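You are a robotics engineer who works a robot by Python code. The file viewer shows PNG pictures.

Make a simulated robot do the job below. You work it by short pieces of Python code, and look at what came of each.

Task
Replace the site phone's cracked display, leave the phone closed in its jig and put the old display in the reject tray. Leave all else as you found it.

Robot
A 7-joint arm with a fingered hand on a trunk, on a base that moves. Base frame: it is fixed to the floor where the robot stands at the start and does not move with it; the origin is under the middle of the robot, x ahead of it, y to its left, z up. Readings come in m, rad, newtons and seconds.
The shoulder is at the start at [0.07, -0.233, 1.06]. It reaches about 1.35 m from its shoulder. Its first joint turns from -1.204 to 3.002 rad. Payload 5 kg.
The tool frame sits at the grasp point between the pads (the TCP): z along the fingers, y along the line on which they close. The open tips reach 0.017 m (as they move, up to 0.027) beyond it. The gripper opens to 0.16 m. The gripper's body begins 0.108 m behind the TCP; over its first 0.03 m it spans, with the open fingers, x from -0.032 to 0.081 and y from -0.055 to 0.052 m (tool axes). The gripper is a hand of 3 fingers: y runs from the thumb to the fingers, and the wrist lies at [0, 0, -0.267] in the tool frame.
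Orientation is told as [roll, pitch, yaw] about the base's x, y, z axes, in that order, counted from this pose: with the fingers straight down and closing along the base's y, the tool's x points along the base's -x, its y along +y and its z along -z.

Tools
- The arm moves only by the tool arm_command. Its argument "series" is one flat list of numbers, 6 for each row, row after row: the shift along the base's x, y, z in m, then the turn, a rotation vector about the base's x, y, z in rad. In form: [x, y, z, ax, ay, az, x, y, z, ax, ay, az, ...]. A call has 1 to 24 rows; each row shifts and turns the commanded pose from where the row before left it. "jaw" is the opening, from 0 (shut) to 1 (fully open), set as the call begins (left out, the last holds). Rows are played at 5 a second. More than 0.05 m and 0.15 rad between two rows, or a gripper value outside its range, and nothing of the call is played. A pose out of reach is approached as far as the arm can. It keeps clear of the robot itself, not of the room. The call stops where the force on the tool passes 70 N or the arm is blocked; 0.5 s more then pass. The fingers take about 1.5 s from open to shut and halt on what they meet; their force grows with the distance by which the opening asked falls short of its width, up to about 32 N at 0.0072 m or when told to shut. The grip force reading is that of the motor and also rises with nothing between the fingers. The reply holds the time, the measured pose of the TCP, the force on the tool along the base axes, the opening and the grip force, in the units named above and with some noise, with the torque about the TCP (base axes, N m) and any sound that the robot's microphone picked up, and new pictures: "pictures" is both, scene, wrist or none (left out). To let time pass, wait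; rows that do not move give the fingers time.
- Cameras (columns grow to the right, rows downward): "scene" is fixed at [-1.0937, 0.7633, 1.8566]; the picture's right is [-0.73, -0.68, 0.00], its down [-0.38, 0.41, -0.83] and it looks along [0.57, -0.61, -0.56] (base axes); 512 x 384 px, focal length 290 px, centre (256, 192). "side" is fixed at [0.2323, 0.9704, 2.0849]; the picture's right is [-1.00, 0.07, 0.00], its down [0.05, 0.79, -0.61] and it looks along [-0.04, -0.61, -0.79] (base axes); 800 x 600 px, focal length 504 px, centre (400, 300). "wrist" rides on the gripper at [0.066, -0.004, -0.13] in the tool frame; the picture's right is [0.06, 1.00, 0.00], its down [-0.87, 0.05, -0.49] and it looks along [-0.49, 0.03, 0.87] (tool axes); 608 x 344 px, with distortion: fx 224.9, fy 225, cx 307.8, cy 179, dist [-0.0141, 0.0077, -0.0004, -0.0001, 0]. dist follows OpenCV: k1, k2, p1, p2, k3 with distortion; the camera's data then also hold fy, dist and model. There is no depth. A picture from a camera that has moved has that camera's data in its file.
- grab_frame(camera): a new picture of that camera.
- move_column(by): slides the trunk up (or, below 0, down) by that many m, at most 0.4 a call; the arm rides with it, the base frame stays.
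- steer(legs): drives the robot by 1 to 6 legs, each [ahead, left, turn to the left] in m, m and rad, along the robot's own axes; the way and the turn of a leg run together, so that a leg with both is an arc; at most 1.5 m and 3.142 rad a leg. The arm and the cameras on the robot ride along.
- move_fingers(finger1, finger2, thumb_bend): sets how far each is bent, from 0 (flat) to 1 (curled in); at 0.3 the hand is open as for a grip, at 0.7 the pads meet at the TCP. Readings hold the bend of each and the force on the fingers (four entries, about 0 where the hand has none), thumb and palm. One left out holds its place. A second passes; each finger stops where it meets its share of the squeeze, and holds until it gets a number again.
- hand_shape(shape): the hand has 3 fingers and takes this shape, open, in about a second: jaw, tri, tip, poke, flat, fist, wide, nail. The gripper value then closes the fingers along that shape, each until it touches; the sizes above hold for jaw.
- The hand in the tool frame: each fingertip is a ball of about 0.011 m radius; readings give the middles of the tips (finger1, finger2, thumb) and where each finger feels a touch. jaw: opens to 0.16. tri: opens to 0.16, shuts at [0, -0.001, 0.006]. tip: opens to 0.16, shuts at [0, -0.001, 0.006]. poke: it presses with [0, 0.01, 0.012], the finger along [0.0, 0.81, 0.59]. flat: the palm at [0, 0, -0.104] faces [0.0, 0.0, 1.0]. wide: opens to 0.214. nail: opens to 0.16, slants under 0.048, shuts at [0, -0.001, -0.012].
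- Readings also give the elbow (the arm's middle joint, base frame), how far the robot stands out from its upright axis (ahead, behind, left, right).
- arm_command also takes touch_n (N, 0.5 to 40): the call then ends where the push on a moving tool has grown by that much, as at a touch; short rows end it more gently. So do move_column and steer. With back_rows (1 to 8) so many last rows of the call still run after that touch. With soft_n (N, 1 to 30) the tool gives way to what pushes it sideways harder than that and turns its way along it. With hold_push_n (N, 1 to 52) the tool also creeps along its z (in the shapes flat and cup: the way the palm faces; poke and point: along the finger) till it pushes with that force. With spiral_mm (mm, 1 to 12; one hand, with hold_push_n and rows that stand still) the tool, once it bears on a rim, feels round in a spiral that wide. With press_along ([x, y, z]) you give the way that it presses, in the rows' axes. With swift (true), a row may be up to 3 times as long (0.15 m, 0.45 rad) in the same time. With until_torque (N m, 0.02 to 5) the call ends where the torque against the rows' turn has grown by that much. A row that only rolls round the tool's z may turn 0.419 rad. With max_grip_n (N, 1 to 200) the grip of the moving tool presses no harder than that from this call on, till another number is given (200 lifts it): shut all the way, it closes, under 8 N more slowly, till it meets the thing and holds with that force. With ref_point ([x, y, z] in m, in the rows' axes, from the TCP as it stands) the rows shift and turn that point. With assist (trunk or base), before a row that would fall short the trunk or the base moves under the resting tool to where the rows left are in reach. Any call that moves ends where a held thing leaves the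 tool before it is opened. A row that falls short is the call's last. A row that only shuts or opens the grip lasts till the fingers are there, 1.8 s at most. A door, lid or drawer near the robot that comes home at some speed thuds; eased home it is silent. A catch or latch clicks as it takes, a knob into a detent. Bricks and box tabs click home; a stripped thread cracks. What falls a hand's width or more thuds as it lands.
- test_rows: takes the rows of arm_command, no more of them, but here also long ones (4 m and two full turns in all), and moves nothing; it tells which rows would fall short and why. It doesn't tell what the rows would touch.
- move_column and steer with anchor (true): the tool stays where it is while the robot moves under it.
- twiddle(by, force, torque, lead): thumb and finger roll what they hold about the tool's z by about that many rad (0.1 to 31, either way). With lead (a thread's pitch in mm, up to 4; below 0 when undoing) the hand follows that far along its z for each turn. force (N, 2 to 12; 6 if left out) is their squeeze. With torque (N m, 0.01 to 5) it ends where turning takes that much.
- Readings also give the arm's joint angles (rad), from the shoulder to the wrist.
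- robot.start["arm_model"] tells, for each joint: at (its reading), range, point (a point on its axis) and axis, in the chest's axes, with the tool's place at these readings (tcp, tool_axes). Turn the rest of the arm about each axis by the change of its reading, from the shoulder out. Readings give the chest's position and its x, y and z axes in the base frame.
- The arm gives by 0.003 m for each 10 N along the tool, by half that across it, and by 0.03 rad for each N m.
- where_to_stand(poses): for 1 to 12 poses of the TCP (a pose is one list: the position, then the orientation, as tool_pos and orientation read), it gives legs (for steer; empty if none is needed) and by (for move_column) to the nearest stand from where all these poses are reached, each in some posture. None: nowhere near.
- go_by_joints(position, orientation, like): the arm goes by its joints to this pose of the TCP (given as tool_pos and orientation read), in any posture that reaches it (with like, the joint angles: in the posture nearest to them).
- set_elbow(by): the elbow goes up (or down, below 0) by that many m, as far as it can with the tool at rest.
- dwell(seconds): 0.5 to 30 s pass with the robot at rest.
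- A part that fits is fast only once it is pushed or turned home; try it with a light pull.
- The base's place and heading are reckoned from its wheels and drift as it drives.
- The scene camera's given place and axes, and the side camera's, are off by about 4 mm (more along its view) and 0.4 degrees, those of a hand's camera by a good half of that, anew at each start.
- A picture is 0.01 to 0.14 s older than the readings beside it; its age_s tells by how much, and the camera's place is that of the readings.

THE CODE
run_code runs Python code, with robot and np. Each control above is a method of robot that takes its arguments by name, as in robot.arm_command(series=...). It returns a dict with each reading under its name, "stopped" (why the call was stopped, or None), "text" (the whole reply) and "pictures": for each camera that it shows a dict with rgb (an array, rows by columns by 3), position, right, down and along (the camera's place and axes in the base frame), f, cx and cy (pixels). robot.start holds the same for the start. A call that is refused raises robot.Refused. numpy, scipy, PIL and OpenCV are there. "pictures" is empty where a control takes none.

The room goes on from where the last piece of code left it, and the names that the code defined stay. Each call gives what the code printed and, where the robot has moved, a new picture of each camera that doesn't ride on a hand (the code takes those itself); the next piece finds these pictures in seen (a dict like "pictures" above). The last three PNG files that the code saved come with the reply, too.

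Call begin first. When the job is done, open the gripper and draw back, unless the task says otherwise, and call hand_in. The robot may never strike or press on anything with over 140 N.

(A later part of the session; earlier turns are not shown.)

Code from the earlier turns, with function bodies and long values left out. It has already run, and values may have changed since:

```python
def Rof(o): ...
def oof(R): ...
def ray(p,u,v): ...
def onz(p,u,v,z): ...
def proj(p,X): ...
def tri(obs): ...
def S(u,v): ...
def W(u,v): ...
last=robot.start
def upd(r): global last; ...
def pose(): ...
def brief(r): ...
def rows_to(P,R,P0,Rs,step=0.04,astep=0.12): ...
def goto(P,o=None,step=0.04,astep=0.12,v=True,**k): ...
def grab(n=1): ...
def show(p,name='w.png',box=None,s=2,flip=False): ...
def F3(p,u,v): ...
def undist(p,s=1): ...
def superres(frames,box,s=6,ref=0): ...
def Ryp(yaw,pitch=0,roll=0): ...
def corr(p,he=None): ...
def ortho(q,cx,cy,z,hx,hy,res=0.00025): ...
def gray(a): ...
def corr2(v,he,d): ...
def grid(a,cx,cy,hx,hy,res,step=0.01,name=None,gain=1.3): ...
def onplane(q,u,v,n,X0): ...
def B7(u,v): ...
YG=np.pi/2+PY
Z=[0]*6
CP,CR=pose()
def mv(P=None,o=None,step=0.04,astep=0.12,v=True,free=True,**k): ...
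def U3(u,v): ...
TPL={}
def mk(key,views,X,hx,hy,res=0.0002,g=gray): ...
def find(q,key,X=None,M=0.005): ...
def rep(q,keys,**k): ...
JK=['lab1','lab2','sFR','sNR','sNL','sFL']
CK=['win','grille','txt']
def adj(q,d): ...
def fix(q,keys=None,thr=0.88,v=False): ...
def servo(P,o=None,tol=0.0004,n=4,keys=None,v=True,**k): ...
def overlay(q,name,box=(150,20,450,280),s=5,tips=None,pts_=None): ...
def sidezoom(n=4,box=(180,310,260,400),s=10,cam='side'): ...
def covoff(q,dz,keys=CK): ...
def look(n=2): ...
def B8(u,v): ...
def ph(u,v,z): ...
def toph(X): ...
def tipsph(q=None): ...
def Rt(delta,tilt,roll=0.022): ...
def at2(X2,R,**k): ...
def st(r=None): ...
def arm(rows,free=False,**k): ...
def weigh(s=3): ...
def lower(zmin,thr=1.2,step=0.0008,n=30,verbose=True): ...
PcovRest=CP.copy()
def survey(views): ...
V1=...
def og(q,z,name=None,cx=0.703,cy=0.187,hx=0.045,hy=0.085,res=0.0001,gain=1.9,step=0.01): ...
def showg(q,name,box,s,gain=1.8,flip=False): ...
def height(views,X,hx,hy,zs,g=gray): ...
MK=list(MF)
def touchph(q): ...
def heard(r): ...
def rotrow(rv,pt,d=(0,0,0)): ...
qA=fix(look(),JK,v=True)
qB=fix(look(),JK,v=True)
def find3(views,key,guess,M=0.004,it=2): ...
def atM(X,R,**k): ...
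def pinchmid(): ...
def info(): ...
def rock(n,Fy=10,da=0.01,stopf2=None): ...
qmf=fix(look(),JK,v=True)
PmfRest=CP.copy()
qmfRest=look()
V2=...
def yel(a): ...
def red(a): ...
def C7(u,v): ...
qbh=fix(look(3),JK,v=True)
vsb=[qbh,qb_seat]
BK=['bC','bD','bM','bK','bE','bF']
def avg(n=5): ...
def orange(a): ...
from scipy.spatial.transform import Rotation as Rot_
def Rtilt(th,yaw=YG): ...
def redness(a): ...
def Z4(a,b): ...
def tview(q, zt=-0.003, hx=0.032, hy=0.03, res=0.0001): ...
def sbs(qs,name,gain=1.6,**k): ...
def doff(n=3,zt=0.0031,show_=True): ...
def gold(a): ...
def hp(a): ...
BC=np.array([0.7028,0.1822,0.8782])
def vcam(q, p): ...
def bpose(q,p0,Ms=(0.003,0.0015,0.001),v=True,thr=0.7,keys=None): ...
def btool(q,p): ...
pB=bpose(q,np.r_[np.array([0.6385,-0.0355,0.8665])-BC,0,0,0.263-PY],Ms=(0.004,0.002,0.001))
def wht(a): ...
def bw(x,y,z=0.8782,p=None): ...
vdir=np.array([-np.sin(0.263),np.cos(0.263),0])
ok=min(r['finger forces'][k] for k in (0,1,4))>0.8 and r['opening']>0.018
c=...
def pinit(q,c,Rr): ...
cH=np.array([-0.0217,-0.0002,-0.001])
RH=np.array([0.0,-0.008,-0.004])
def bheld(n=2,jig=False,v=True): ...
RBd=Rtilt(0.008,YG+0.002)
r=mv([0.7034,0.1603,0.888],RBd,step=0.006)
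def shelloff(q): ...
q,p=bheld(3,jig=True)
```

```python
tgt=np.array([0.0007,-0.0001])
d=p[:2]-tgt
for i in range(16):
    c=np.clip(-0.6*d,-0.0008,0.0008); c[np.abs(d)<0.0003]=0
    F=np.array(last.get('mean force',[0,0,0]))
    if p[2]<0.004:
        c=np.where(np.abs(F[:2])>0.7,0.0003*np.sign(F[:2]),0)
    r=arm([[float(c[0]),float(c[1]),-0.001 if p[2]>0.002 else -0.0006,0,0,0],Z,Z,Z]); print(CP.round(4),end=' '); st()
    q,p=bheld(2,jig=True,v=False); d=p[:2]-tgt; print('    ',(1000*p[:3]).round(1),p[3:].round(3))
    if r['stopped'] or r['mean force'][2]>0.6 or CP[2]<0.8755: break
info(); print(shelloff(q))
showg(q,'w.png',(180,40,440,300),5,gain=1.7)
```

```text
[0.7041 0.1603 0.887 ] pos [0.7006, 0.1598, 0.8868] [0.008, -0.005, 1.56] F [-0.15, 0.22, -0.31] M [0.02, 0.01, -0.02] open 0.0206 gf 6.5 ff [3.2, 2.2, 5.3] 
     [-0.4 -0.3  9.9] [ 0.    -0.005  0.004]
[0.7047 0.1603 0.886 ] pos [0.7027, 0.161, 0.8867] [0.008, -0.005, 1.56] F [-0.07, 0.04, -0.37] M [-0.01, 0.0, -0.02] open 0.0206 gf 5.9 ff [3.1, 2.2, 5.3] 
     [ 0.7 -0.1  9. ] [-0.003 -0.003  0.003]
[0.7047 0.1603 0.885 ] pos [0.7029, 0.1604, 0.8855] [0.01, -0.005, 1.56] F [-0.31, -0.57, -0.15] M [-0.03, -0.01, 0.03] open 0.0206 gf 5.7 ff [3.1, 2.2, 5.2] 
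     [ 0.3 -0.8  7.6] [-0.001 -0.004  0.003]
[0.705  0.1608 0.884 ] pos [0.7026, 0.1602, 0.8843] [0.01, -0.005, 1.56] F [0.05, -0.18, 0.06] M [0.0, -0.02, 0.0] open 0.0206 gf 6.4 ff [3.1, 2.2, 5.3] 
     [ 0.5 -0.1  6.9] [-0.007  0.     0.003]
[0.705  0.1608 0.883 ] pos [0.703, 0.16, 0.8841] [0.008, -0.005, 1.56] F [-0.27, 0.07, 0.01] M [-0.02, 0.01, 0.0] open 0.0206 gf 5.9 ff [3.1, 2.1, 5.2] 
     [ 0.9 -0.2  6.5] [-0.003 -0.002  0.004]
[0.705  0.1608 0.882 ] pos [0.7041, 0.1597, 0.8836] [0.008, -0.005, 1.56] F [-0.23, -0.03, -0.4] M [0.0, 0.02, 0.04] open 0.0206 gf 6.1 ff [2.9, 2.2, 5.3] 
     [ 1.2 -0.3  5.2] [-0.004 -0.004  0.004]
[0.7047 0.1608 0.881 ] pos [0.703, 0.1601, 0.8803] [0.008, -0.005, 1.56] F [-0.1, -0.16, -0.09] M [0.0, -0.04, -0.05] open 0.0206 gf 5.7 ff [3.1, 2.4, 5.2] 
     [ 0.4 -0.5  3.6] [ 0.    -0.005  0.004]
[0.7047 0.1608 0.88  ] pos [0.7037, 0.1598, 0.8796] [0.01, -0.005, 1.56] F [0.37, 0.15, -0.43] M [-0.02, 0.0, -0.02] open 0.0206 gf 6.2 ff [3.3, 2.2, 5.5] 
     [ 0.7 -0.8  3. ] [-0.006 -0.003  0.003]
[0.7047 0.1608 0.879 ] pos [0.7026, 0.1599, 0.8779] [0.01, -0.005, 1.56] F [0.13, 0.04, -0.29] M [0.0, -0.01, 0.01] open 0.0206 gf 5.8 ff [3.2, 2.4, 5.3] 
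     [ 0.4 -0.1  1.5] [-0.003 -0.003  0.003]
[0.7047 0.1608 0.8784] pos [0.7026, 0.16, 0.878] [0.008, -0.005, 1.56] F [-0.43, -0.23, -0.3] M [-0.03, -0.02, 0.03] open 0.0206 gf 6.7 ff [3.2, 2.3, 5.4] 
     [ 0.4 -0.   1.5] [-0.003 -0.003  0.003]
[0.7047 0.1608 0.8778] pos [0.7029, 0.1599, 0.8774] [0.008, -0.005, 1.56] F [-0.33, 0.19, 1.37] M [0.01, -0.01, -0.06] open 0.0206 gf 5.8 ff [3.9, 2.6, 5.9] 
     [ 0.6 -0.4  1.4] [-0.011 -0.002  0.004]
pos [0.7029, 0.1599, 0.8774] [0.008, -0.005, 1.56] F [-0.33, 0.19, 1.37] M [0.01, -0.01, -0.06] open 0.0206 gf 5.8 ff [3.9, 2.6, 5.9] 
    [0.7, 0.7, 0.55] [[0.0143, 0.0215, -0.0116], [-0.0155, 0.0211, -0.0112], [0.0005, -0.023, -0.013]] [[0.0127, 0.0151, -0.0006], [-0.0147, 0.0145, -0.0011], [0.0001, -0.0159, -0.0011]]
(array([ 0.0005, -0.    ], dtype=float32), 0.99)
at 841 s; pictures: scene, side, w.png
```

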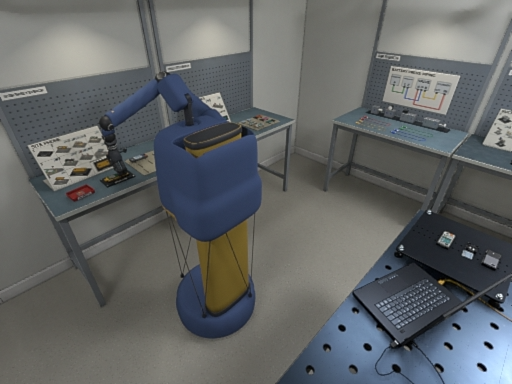

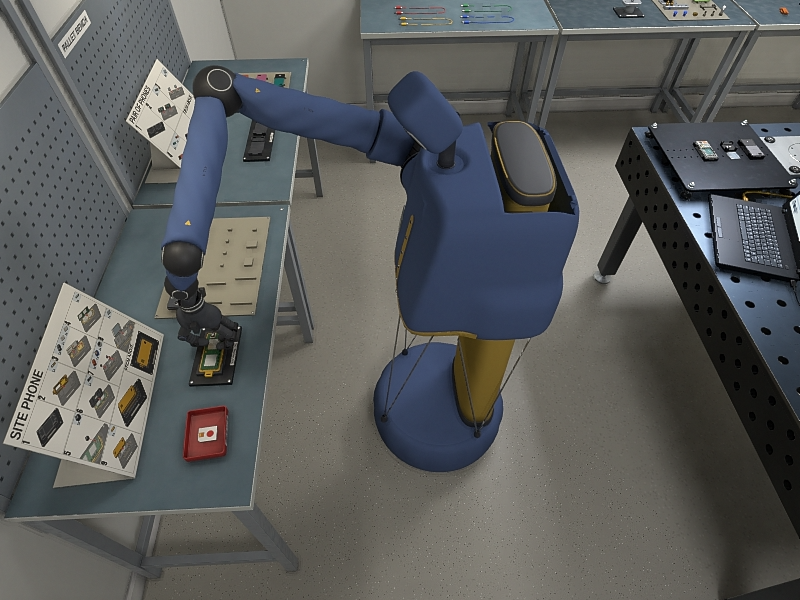

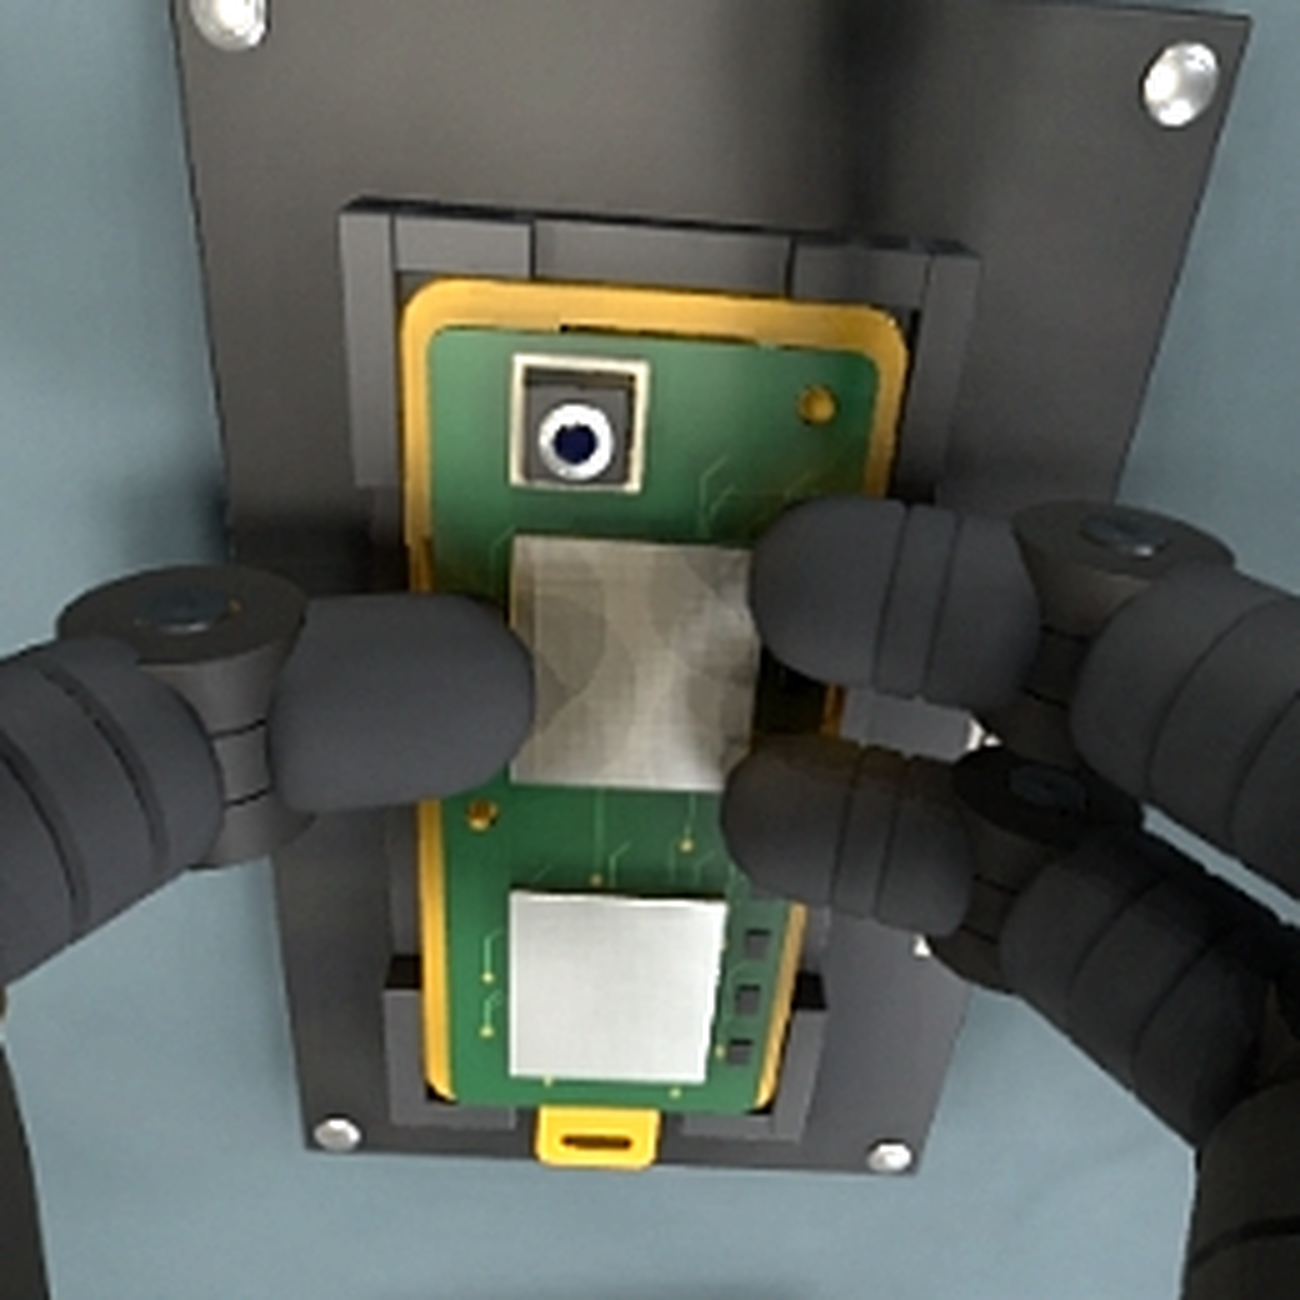

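```python
arm([[0,0,0.0005,0,0,0],Z,Z,Z]); st()
arm([Z]*6,jaw=0.18); info()
mv(CP+[0,0,0.015],step=0.002)
arm([Z]*5,jaw=0.30)
mv([0.7027,0.1815,0.895],[0,0,YG],v=False); mv([0.7027,0.1815,0.888],[0,0,YG],v=False)
q=fix(look(3),JK,v=True); p=bpose(q,np.zeros(6)); rep(q,BK+['tab'])
showg(q,'a.png',(180,20,440,260),5,gain=1.7); showg(qbh,'b.png',(180,20,440,260),5,gain=1.7)
```

```text
pos [0.7029, 0.1599, 0.8774] [0.008, -0.005, 1.56] F [-0.03, 0.24, 1.53] M [-0.04, 0.0, -0.02] open 0.0206 gf 6.0 ff [3.8, 2.5, 6.0] 
pos [0.7027, 0.1597, 0.8775] [0.01, -0.005, 1.56] F [-0.32, 0.22, 0.99] M [0.0, -0.01, 0.0] open 0.0289 gf 0.1 ff [0.2, 0.2, 0.1] 
    [0.68, 0.67, 0.53] [[0.0157, 0.0246, -0.0112], [-0.0151, 0.0258, -0.0114], [-0.0001, -0.0265, -0.0126]] None
t 845.8 pos [0.7028, 0.1597, 0.8941] ori [0.008, -0.007, 1.56] F [0.0, -0.6, 0.8] M [0.01, -0.01, 0.0] open 0.0283 gf 0.0 stop None
['lab2', 'sNR', 'sNL', 'sFL'] [ 1.3834  0.6879  0.1405  0.1009 -0.9018  0.5744] rms 0.4
n 16 rms 0.42 shift [ 0.6  0.2 -0. ] rot [ 0.0004 -0.      0.005 ]
bC(0.8,0.2|0.99) bD(0.5,0.4|0.95) bM(0.5,0.2|0.92) bK(0.8,0.2|0.97) bE(0.2,0.3|0.94) bF(0.4,0.0|0.95) tab(0.6,-0.2|0.99)
at 849 s; pictures: scene, side, a.png, b.png
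```

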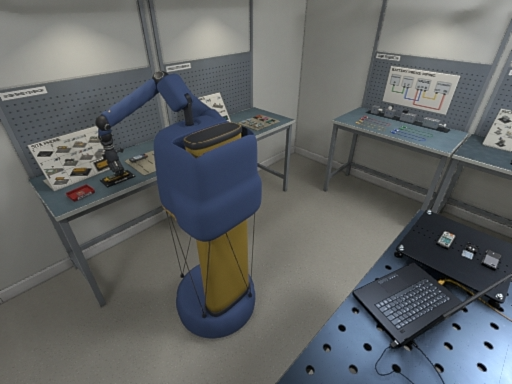

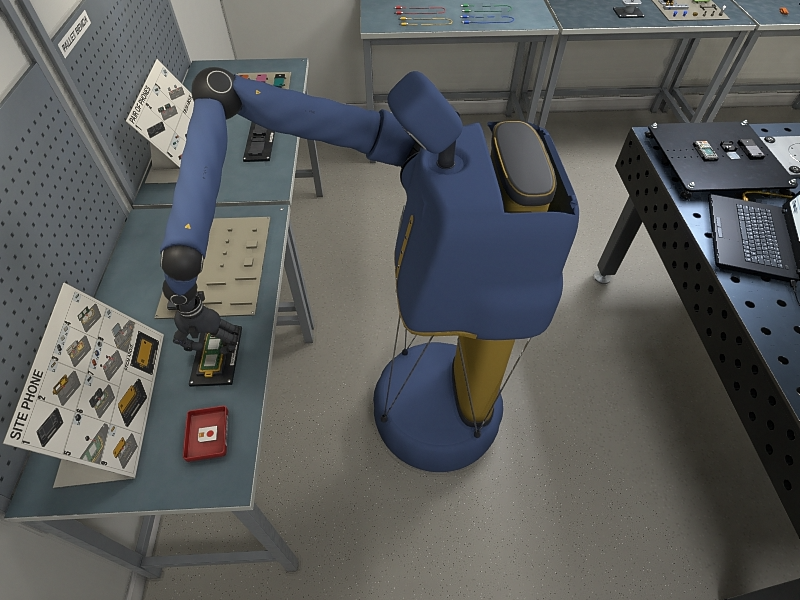

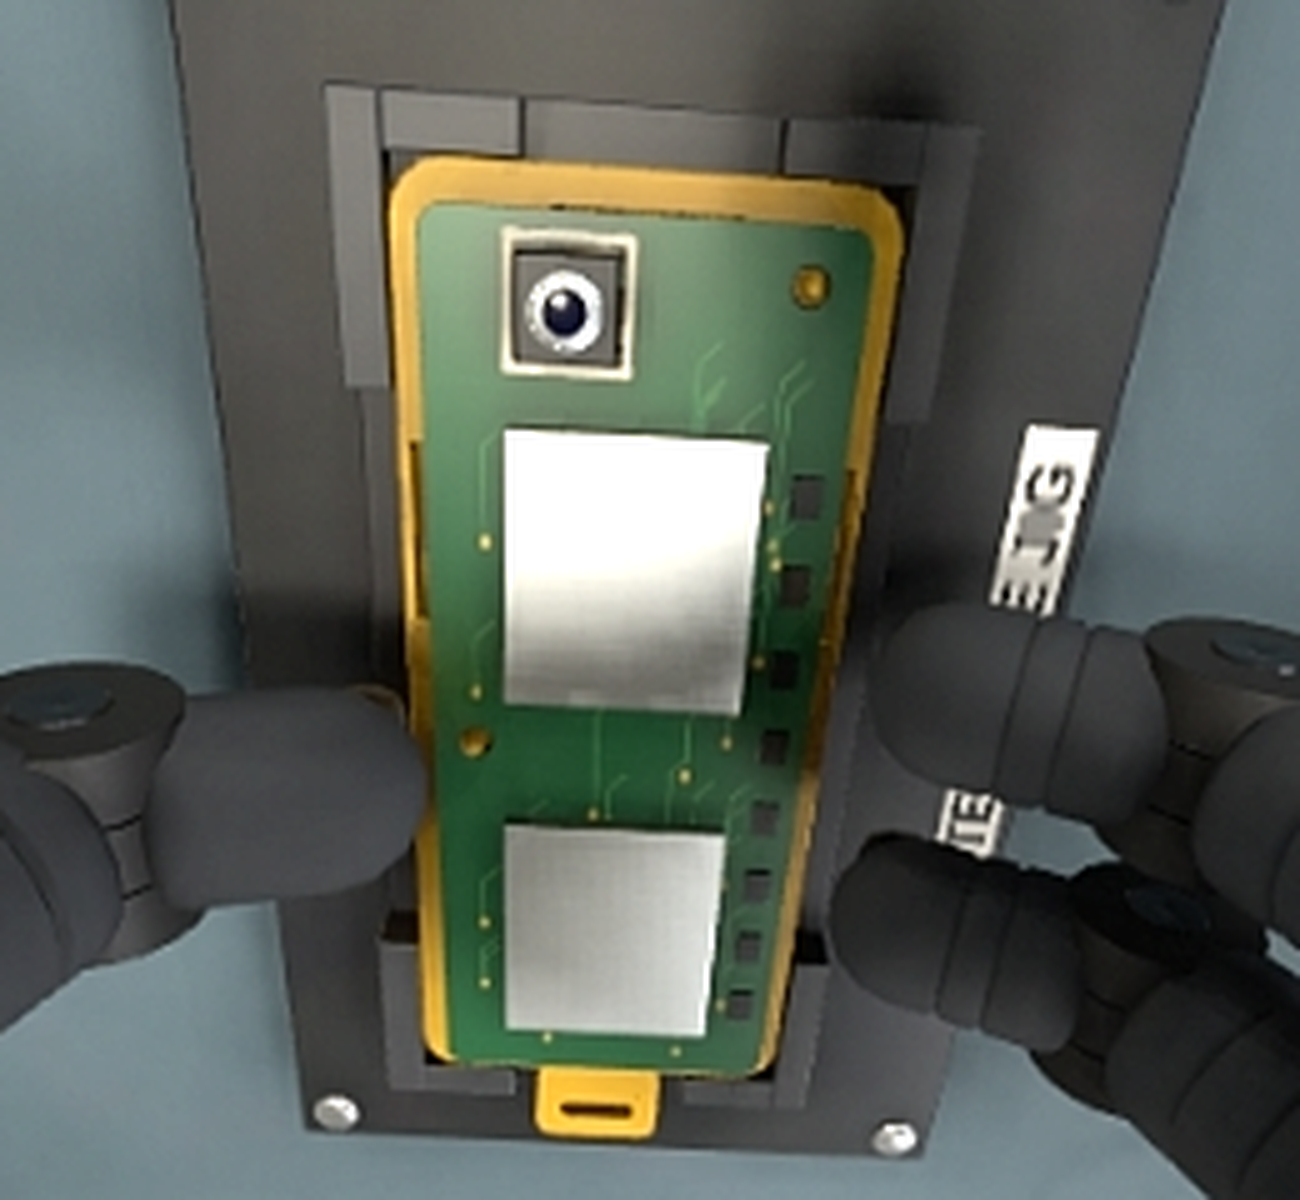

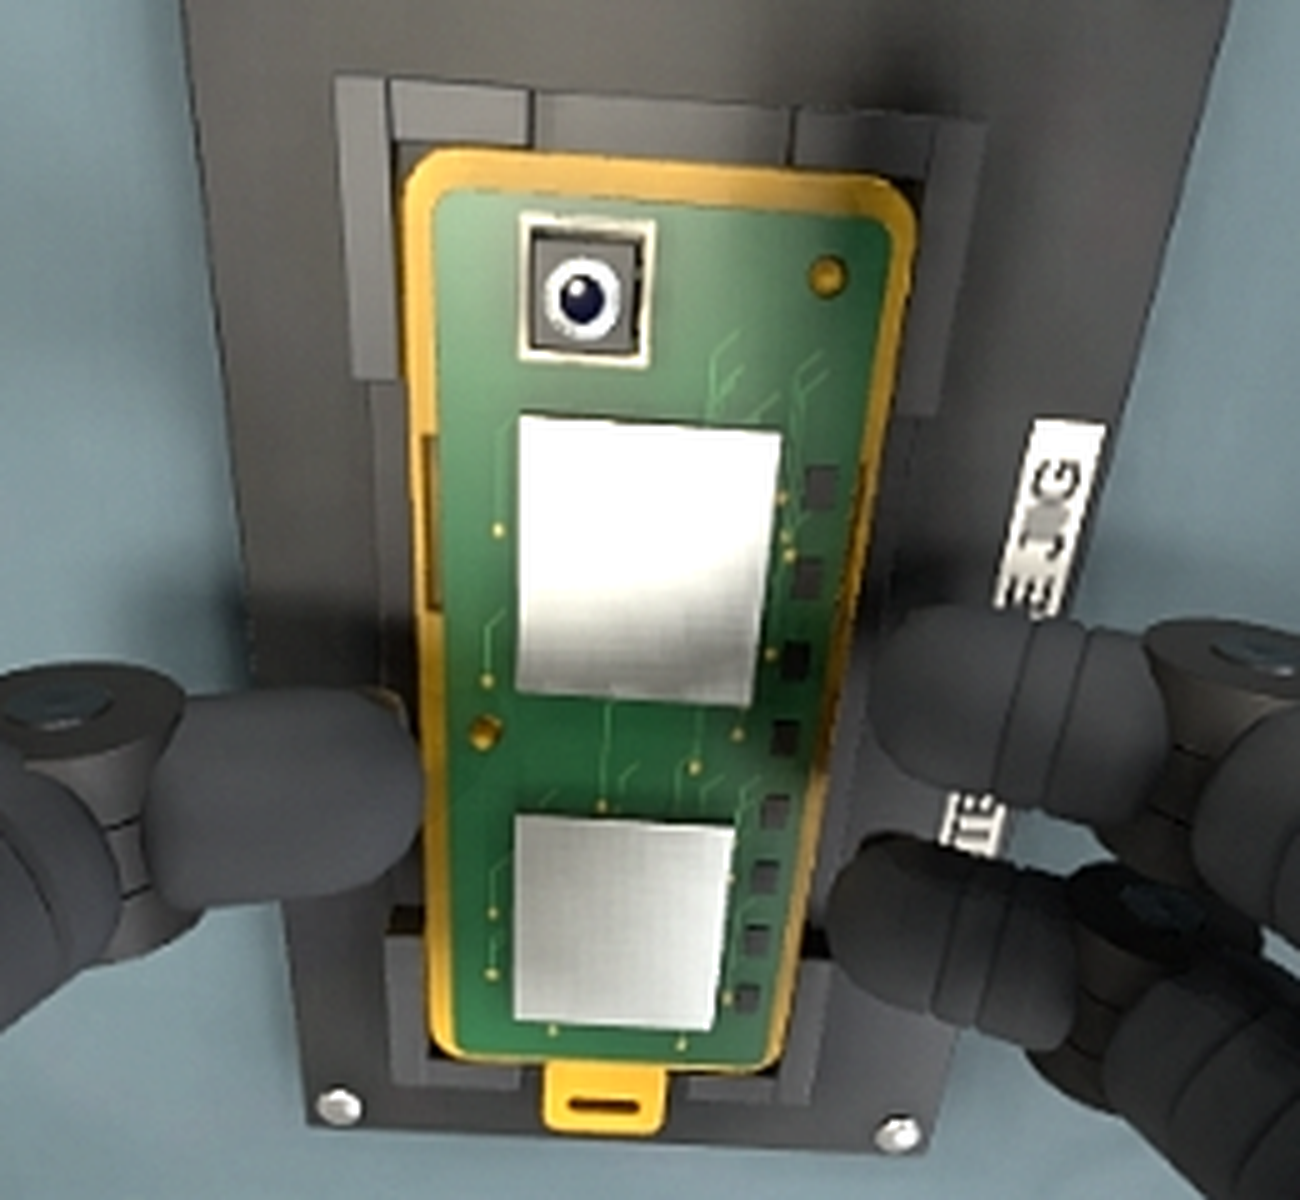

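```python
print(MK,[TPL[k][:3] for k in MK]); print(CK,[TPL[k][:3] for k in CK]); print(PmfRest,PcovRest,qmfRest['tp'],qmf['tp'],qA['tp'],qB['tp'])
og(V1[0],0.887,'a.png',gain=1.9)
mv([0.7027,0.1815,0.94],[0,0,YG],v=False)
r=upd(robot.hand_shape(shape='jaw')); arm([Z]*6,jaw=0.55)
mv([0.75,0.02,0.96],[0,0,YG],v=False); mv([0.840,-0.0435,0.94],[0,0,YG],v=False); mv([0.840,-0.0435,0.905],[0,0,YG])
q=look(3); qm0=q
showg(q,'b.png',(180,20,440,260),5,gain=1.7); showg(qmfRest,'c.png',(180,20,440,280),5,gain=1.7)
```

```text
['bat', 'bar', 'spk', 'sim', 'vib'] [(array([0.714 , 0.184 , 0.8892]), 0.007, 0.02), (array([0.693 , 0.18  , 0.8892]), 0.007, 0.016), (array([0.704, 0.231, 0.889]), 0.01, 0.01), (array([0.7135, 0.1495, 0.8886]), 0.0105, 0.008), (array([0.69  , 0.1298, 0.8892]), 0.012, 0.007)]
['win', 'grille', 'txt'] [(array([0.7104, 0.1329, 0.8907]), 0.008, 0.008), (array([0.7049, 0.2307, 0.891 ]), 0.012, 0.011), (array([0.7028, 0.1785, 0.8911]), 0.016, 0.008)]
[ 0.84   -0.0435  0.8755] [ 0.836  -0.303   0.8764] [ 0.8382 -0.0426  0.9255] [0.7024 0.1813 0.8863] [0.7032 0.1904 0.9304] [0.7026 0.2511 0.9303]
t 857.5 pos [0.8386, -0.0448, 0.9045] ori [0.0, -0.004, 1.552] F [0.3, 0.6, -0.1] M [-0.01, 0.0, -0.04] open 0.0877 gf 0.0 stop None
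at 858 s; pictures: scene, side, a.png, b.png, c.png
```

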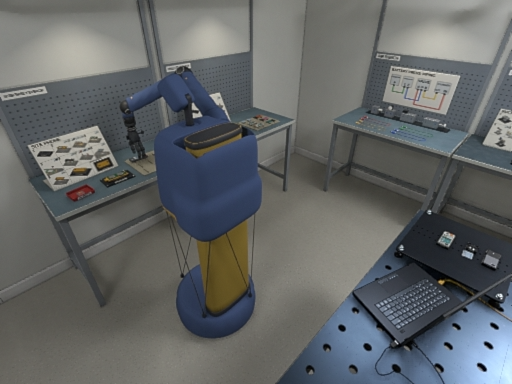

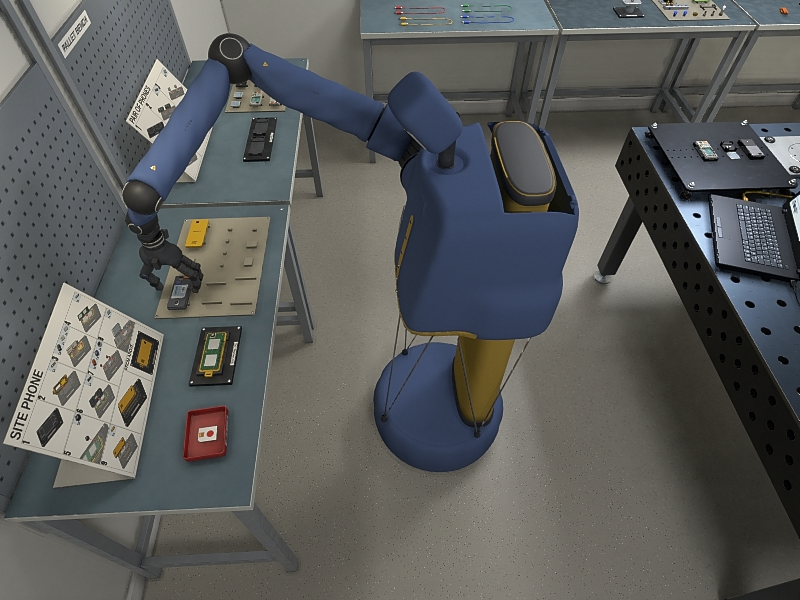

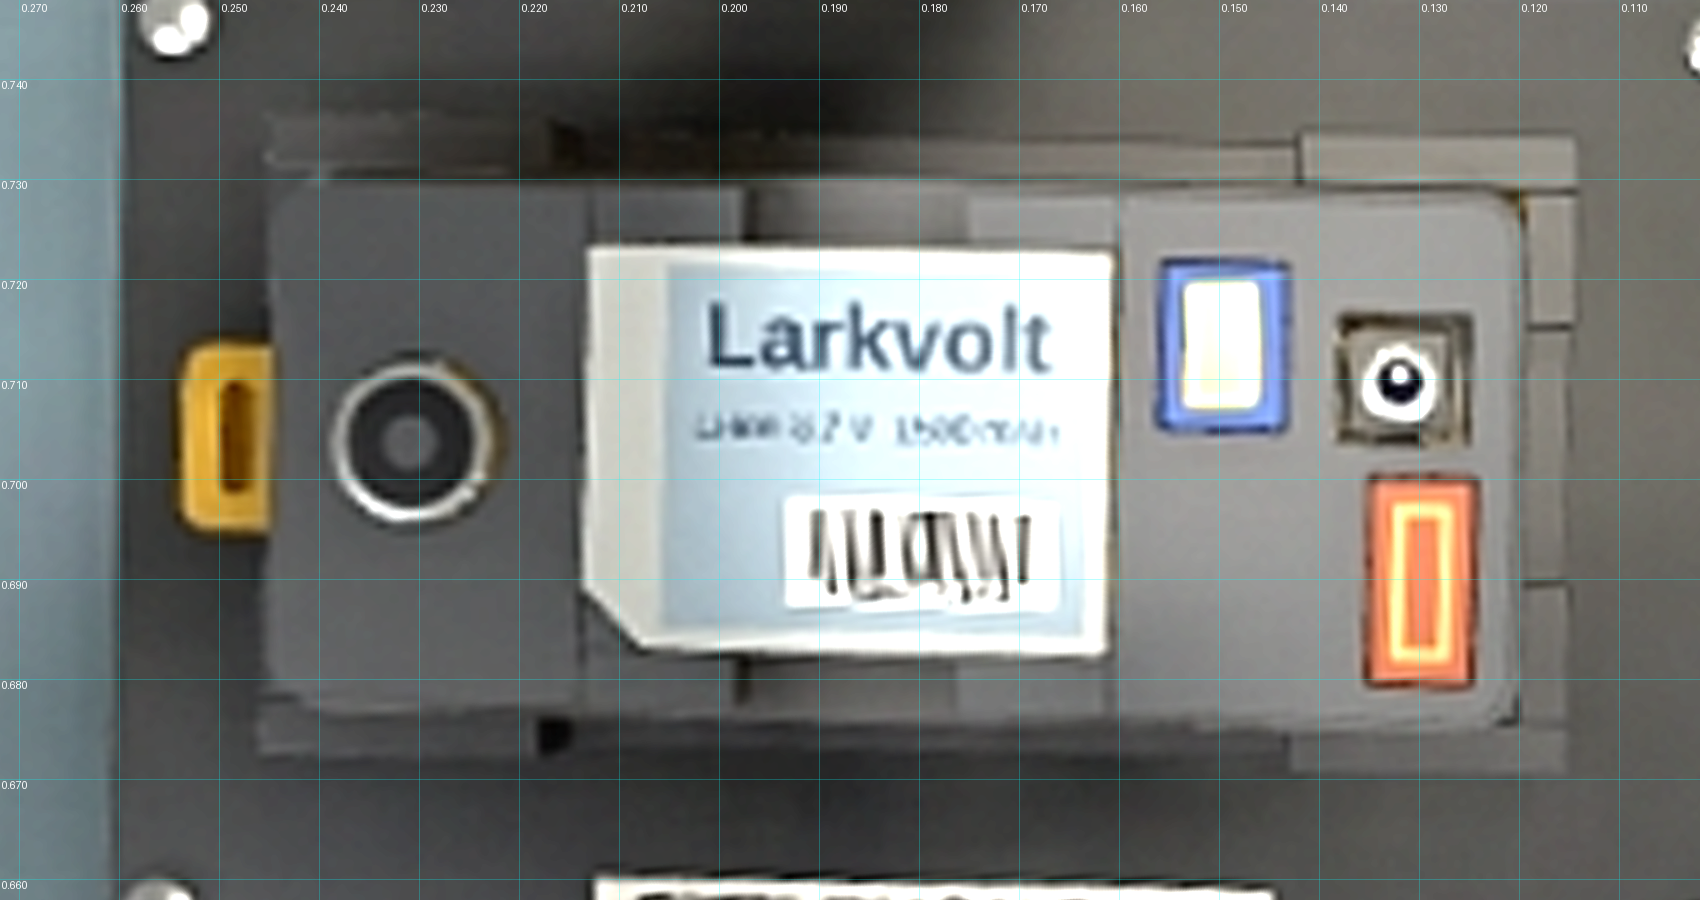

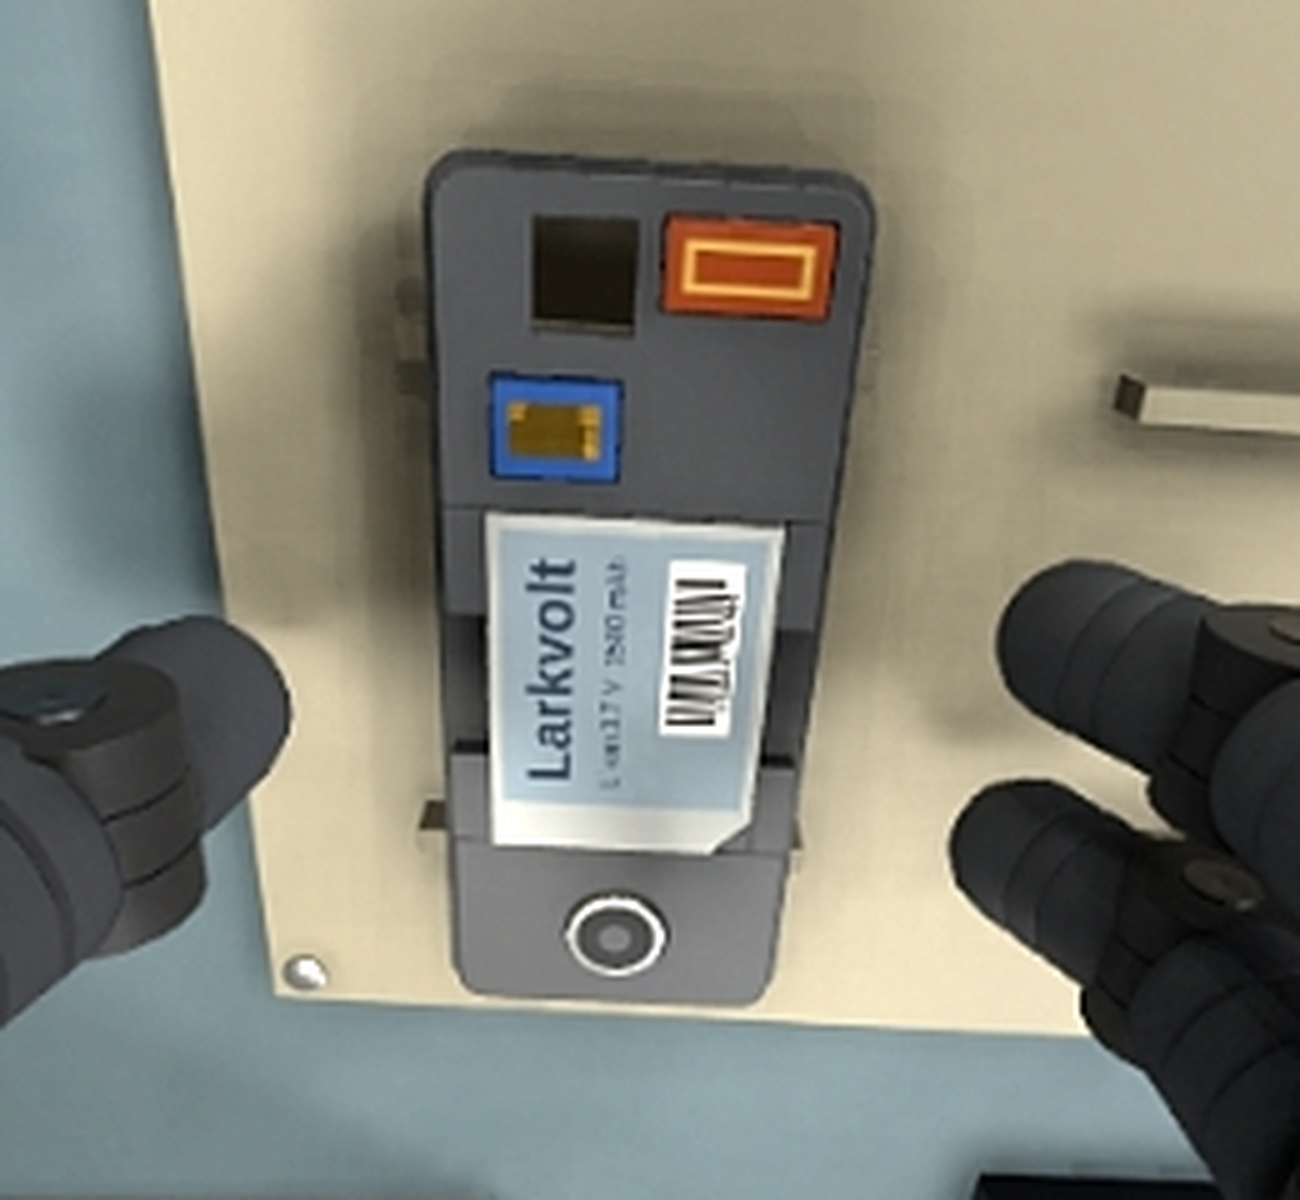

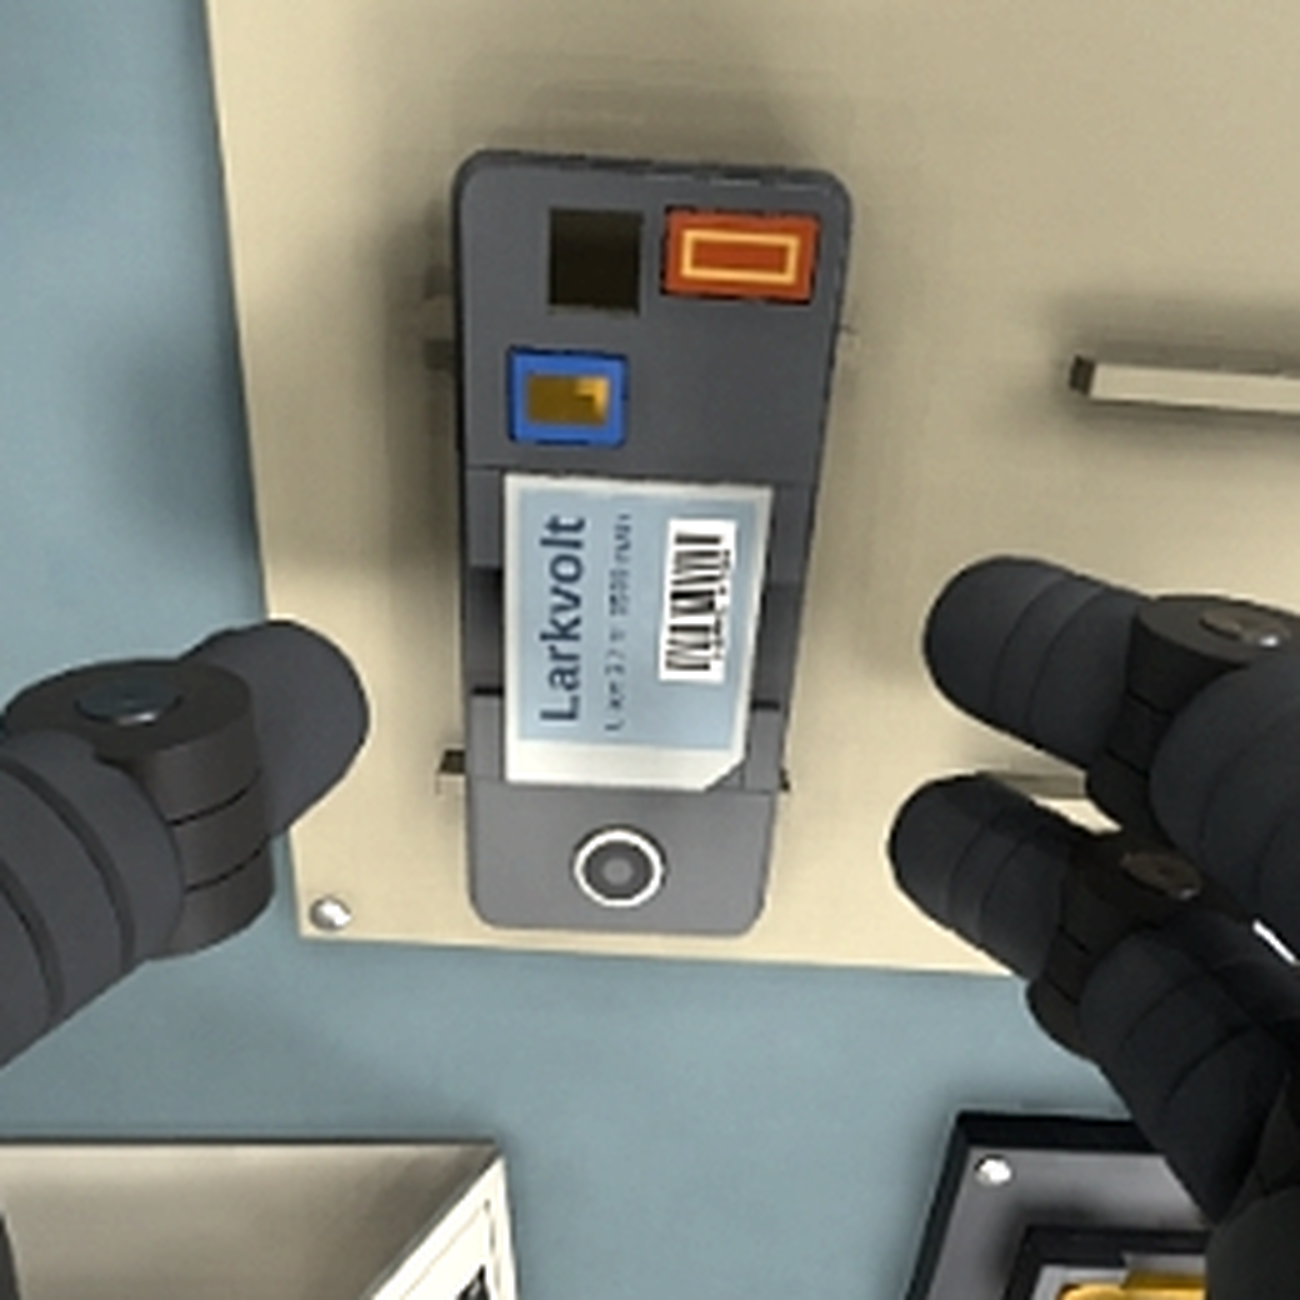

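```python
mk('tab2',vsb,(0.7045,0.2585,0.8744),0.0115,0.005)
for v in V1: rep(v,MK+['tab','tab2'])
rep(qmf,MK+['tab','tab2'])
for v in V2[:2]: rep(v,['tab','tab2'])
BCb=BC.copy()
BC=np.array([0.7033,0.1826,0.887])
pM=bpose(qm0,np.r_[np.array([0.8385,-0.043,0.877])-BC,0,0,0],Ms=(0.005,0.002,0.001),keys=MK,thr=0.6); btool(qm0,pM); print(BC+pM[:3])
p=bpose(qmf,np.zeros(6),Ms=(0.005,0.002,0.001),keys=MK,thr=0.6); btool(qmf,p)
og(vcam(qm0,pM),0.887,'a.png',gain=1.7)
```

```text
bat(-0.1,0.0|0.96) bar(-0.0,0.0|0.92) spk(-0.0,0.0|0.98) sim(-0.0,0.1|0.99) vib(-0.0,0.0|0.98) tab(0.1,0.6|0.91) tab2(0.0,0.5|0.96)
bat(-0.0,-0.1|0.97) bar(-0.0,-0.1|0.91) spk(0.0,0.0|0.97) sim(-0.1,-0.1|0.99) vib(-0.0,-0.1|0.92) tab(0.1,0.2|0.73) tab2(0.1,0.6|0.96)
bat(0.1,0.0|0.86) bar(0.0,0.0|0.83) spk(-0.0,0.0|0.96) sim(0.1,-0.0|0.99) vib(0.0,0.1|0.98) tab(0.1,0.2|0.95) tab2(-0.0,0.4|0.95)
bat(0.0,0.0|0.83) bar(0.0,0.0|0.86) spk(-0.0,-0.1|0.93) sim(0.0,0.0|0.57) vib(0.0,0.0|0.93) tab(-0.1,0.3|0.94) tab2(-0.1,0.4|0.94)
bat(0.1,0.1|0.84) bar(0.1,0.0|0.79) spk(-0.0,0.1|0.87) sim(0.1,0.0|0.70) vib(0.1,0.0|0.91) tab(-0.2,0.5|0.96) tab2(-0.3,0.5|0.95)
bat(-1.2,-1.4|0.88) bar(-1.3,-1.5|0.79) spk(-1.3,-0.0|0.91) sim(-1.2,-1.8|0.97) vib(-1.2,-2.0|0.82) tab(-1.0,1.3|0.47) tab2(0.1,0.3|0.68)
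tab(0.1,0.1|0.99) tab2(-0.0,0.1|0.98)
tab(0.0,0.1|0.99) tab2(0.1,0.2|0.98)
n 4 rms 0.18 shift [ 136.1 -226.3   -7.9] rot [ 0.0024 -0.0006  0.0092]
  board centre top in tool [-0.2 -1.4 27.1] rot rel [-0.0015  0.0002  0.0108]
[ 0.8394 -0.0437  0.8791]
n 5 rms 0.18 shift [-1.2 -1.9  1.1] rot [ 0.0196 -0.0047  0.0006]
  board centre top in tool [ 0.6  0.3 -1.9] rot rel [ 0.022  -0.004   0.0077]
at 858 s; pictures: a.png
```

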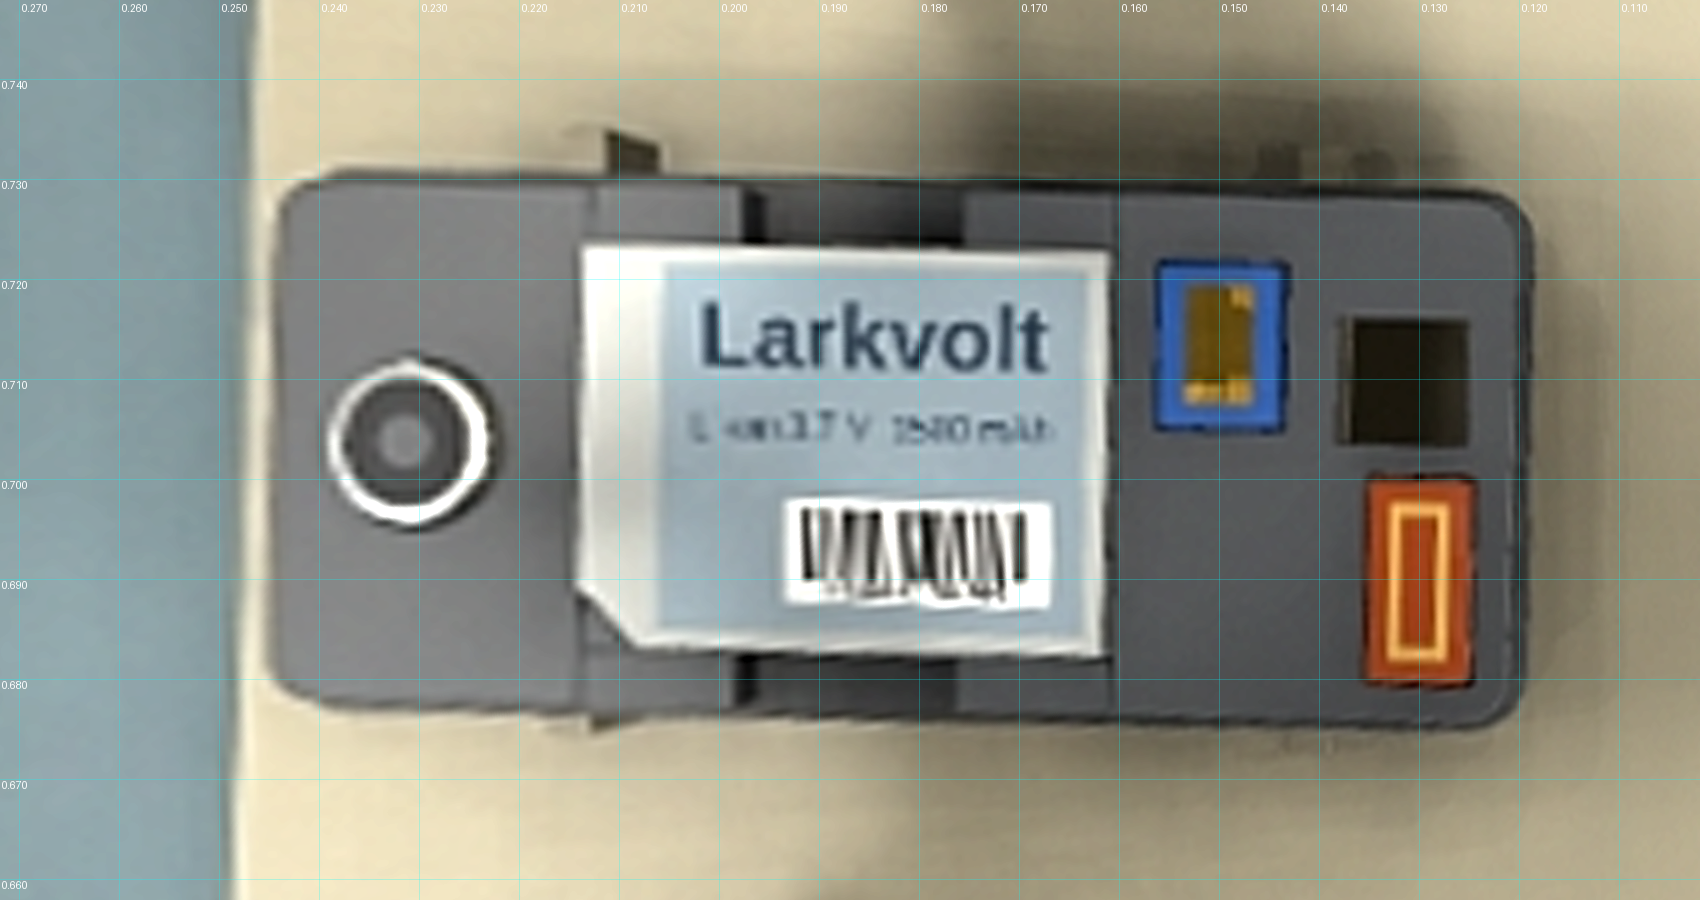

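```python
arm([Z]*5,jaw=0.43)
oM=[0,0,YG+0.010]
mv([0.8405,-0.043,0.89],oM,v=False); mv([0.8405,-0.043,0.8812],oM,step=0.004)
lower(0.8780,thr=0.8,step=0.0008)
q=look(2); p=bpose(q,pM,Ms=(0.003,0.001),keys=MK,thr=0.6); c,Rr=btool(q,p); print(q['tp'])
r=arm([Z]*10,jaw=0.25,max_grip_n=9); info(); avg(2)
q=look(2); p=bpose(q,pM,Ms=(0.003,0.001),keys=MK,thr=0.6); c,Rr=btool(q,p)
ok=min(r['finger forces'][k] for k in (0,1,4))>1.5
if ok:
    for i in range(5):
        r=arm([[0,0,0.0012,0,0,0],Z,Z,Z]); st()
        if r['stopped']: break
    print(weigh(3)); avg(2)
    q=look(2); p=bpose(q,pinit(q,c,Rr),Ms=(0.003,0.001),keys=MK,thr=0.6); c,Rr=btool(q,p)
showg(q,'w.png',(180,20,440,300),5,gain=1.7)
```

```text
t 861.0 pos [0.8389, -0.0439, 0.8817] ori [0.003, -0.005, 1.56] F [-1.5, -0.5, 0.1] M [0.02, 0.01, -0.01] open 0.0687 gf 0.1 stop None
0.8804 pos [0.8391, -0.0442, 0.8799] [0.003, -0.003, 1.56] F [0.26, 0.17, -0.18] M [-0.01, 0.01, -0.02] open 0.0687 gf 0.0 ff [0.0, 0.0, 0.0] 
0.8796 pos [0.8394, -0.044, 0.8794] [0.003, -0.005, 1.56] F [-0.25, 0.09, -0.34] M [-0.01, 0.0, 0.03] open 0.0687 gf 0.1 ff [0.1, 0.1, 0.1] 
0.8788 pos [0.8386, -0.0442, 0.8774] [0.003, -0.005, 1.56] F [0.34, 0.15, -0.26] M [-0.03, 0.0, -0.01] open 0.0687 gf 0.1 ff [0.0, 0.0, 0.0] 
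0.8780 pos [0.839, -0.0437, 0.8778] [0.003, -0.003, 1.56] F [0.01, -0.1, -0.08] M [0.02, 0.01, 0.02] open 0.0687 gf 0.1 ff [0.0, 0.0, 0.1] 
n 4 rms 0.12 shift [ 136.5 -226.7   -7.3] rot [ 0.0028 -0.0029  0.0112]
  board centre top in tool [ 0.4 -1.1 -0.2] rot rel [-0.0026 -0.0054  0.0025]
[ 0.8387 -0.0437  0.8795]
pos [0.839, -0.0438, 0.8778] [0.003, -0.005, 1.56] F [-0.28, -0.04, 0.05] M [0.01, 0.02, 0.01] open 0.0514 gf 9.4 ff [4.2, 4.2, 8.4] 
    [0.57, 0.57, 0.57] [[0.0153, 0.0361, 0.0052], [-0.0156, 0.0363, 0.0056], [0.0004, -0.0377, 0.0059]] [[0.0153, 0.0279, 0.006], [-0.0155, 0.0279, 0.0055], [0.0001, -0.0282, 0.0051]]
tips [[15.3, 36.1, 5.2], [-15.6, 36.3, 5.6], [0.4, -37.7, 5.9]] touch [[15.0, 28.0, 6.4], [-15.4, 28.0, 6.1], [0.3, -27.3, 4.9]] ff [4.2 4.2 8.4]
n 4 rms 0.04 shift [ 135.  -226.7   -7.1] rot [ 0.0013 -0.0018  0.0107]
  board centre top in tool [ 0.3  0.4 -0.5] rot rel [-0.0043 -0.0046  0.0019]
pos [0.8393, -0.0426, 0.8786] [0.003, -0.005, 1.56] F [0.19, -0.05, -0.43] M [0.0, 0.02, 0.0] open 0.0514 gf 8.8 ff [4.1, 4.1, 8.4] 
pos [0.8391, -0.0427, 0.8805] [0.003, -0.005, 1.56] F [-0.14, 0.0, -0.35] M [0.03, 0.01, 0.02] open 0.0514 gf 9.3 ff [4.2, 4.2, 8.4] 
pos [0.8397, -0.0436, 0.8813] [0.003, -0.005, 1.56] F [-0.16, -0.28, -0.51] M [-0.01, -0.01, 0.02] open 0.0514 gf 8.8 ff [4.1, 4.2, 8.4] 
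pos [0.8397, -0.0422, 0.8825] [0.003, -0.005, 1.56] F [-0.13, 0.1, -0.43] M [0.0, -0.01, -0.04] open 0.0514 gf 8.9 ff [4.2, 4.3, 8.4] 
pos [0.8388, -0.0436, 0.884] [0.003, -0.005, 1.56] F [0.28, -0.26, -0.55] M [-0.03, -0.03, 0.01] open 0.0514 gf 8.6 ff [4.2, 4.2, 8.4] 
[-0.13  0.04 -0.67]
tips [[15.0, 37.0, 6.9], [-15.6, 36.3, 5.6], [0.4, -37.7, 5.9]] touch [[14.4, 27.4, 6.4], [-15.3, 28.0, 5.9], [0.6, -28.0, 4.8]] ff [4.2 4.2 8.4]
n 4 rms 0.06 shift [ 134.5 -226.4   -2.5] rot [ 0.0015 -0.0065  0.0101]
  board centre top in tool [ 0.3  0.4 -0.4] rot rel [-0.0042 -0.0067  0.0015]
at 877 s; pictures: scene, side, w.png
```

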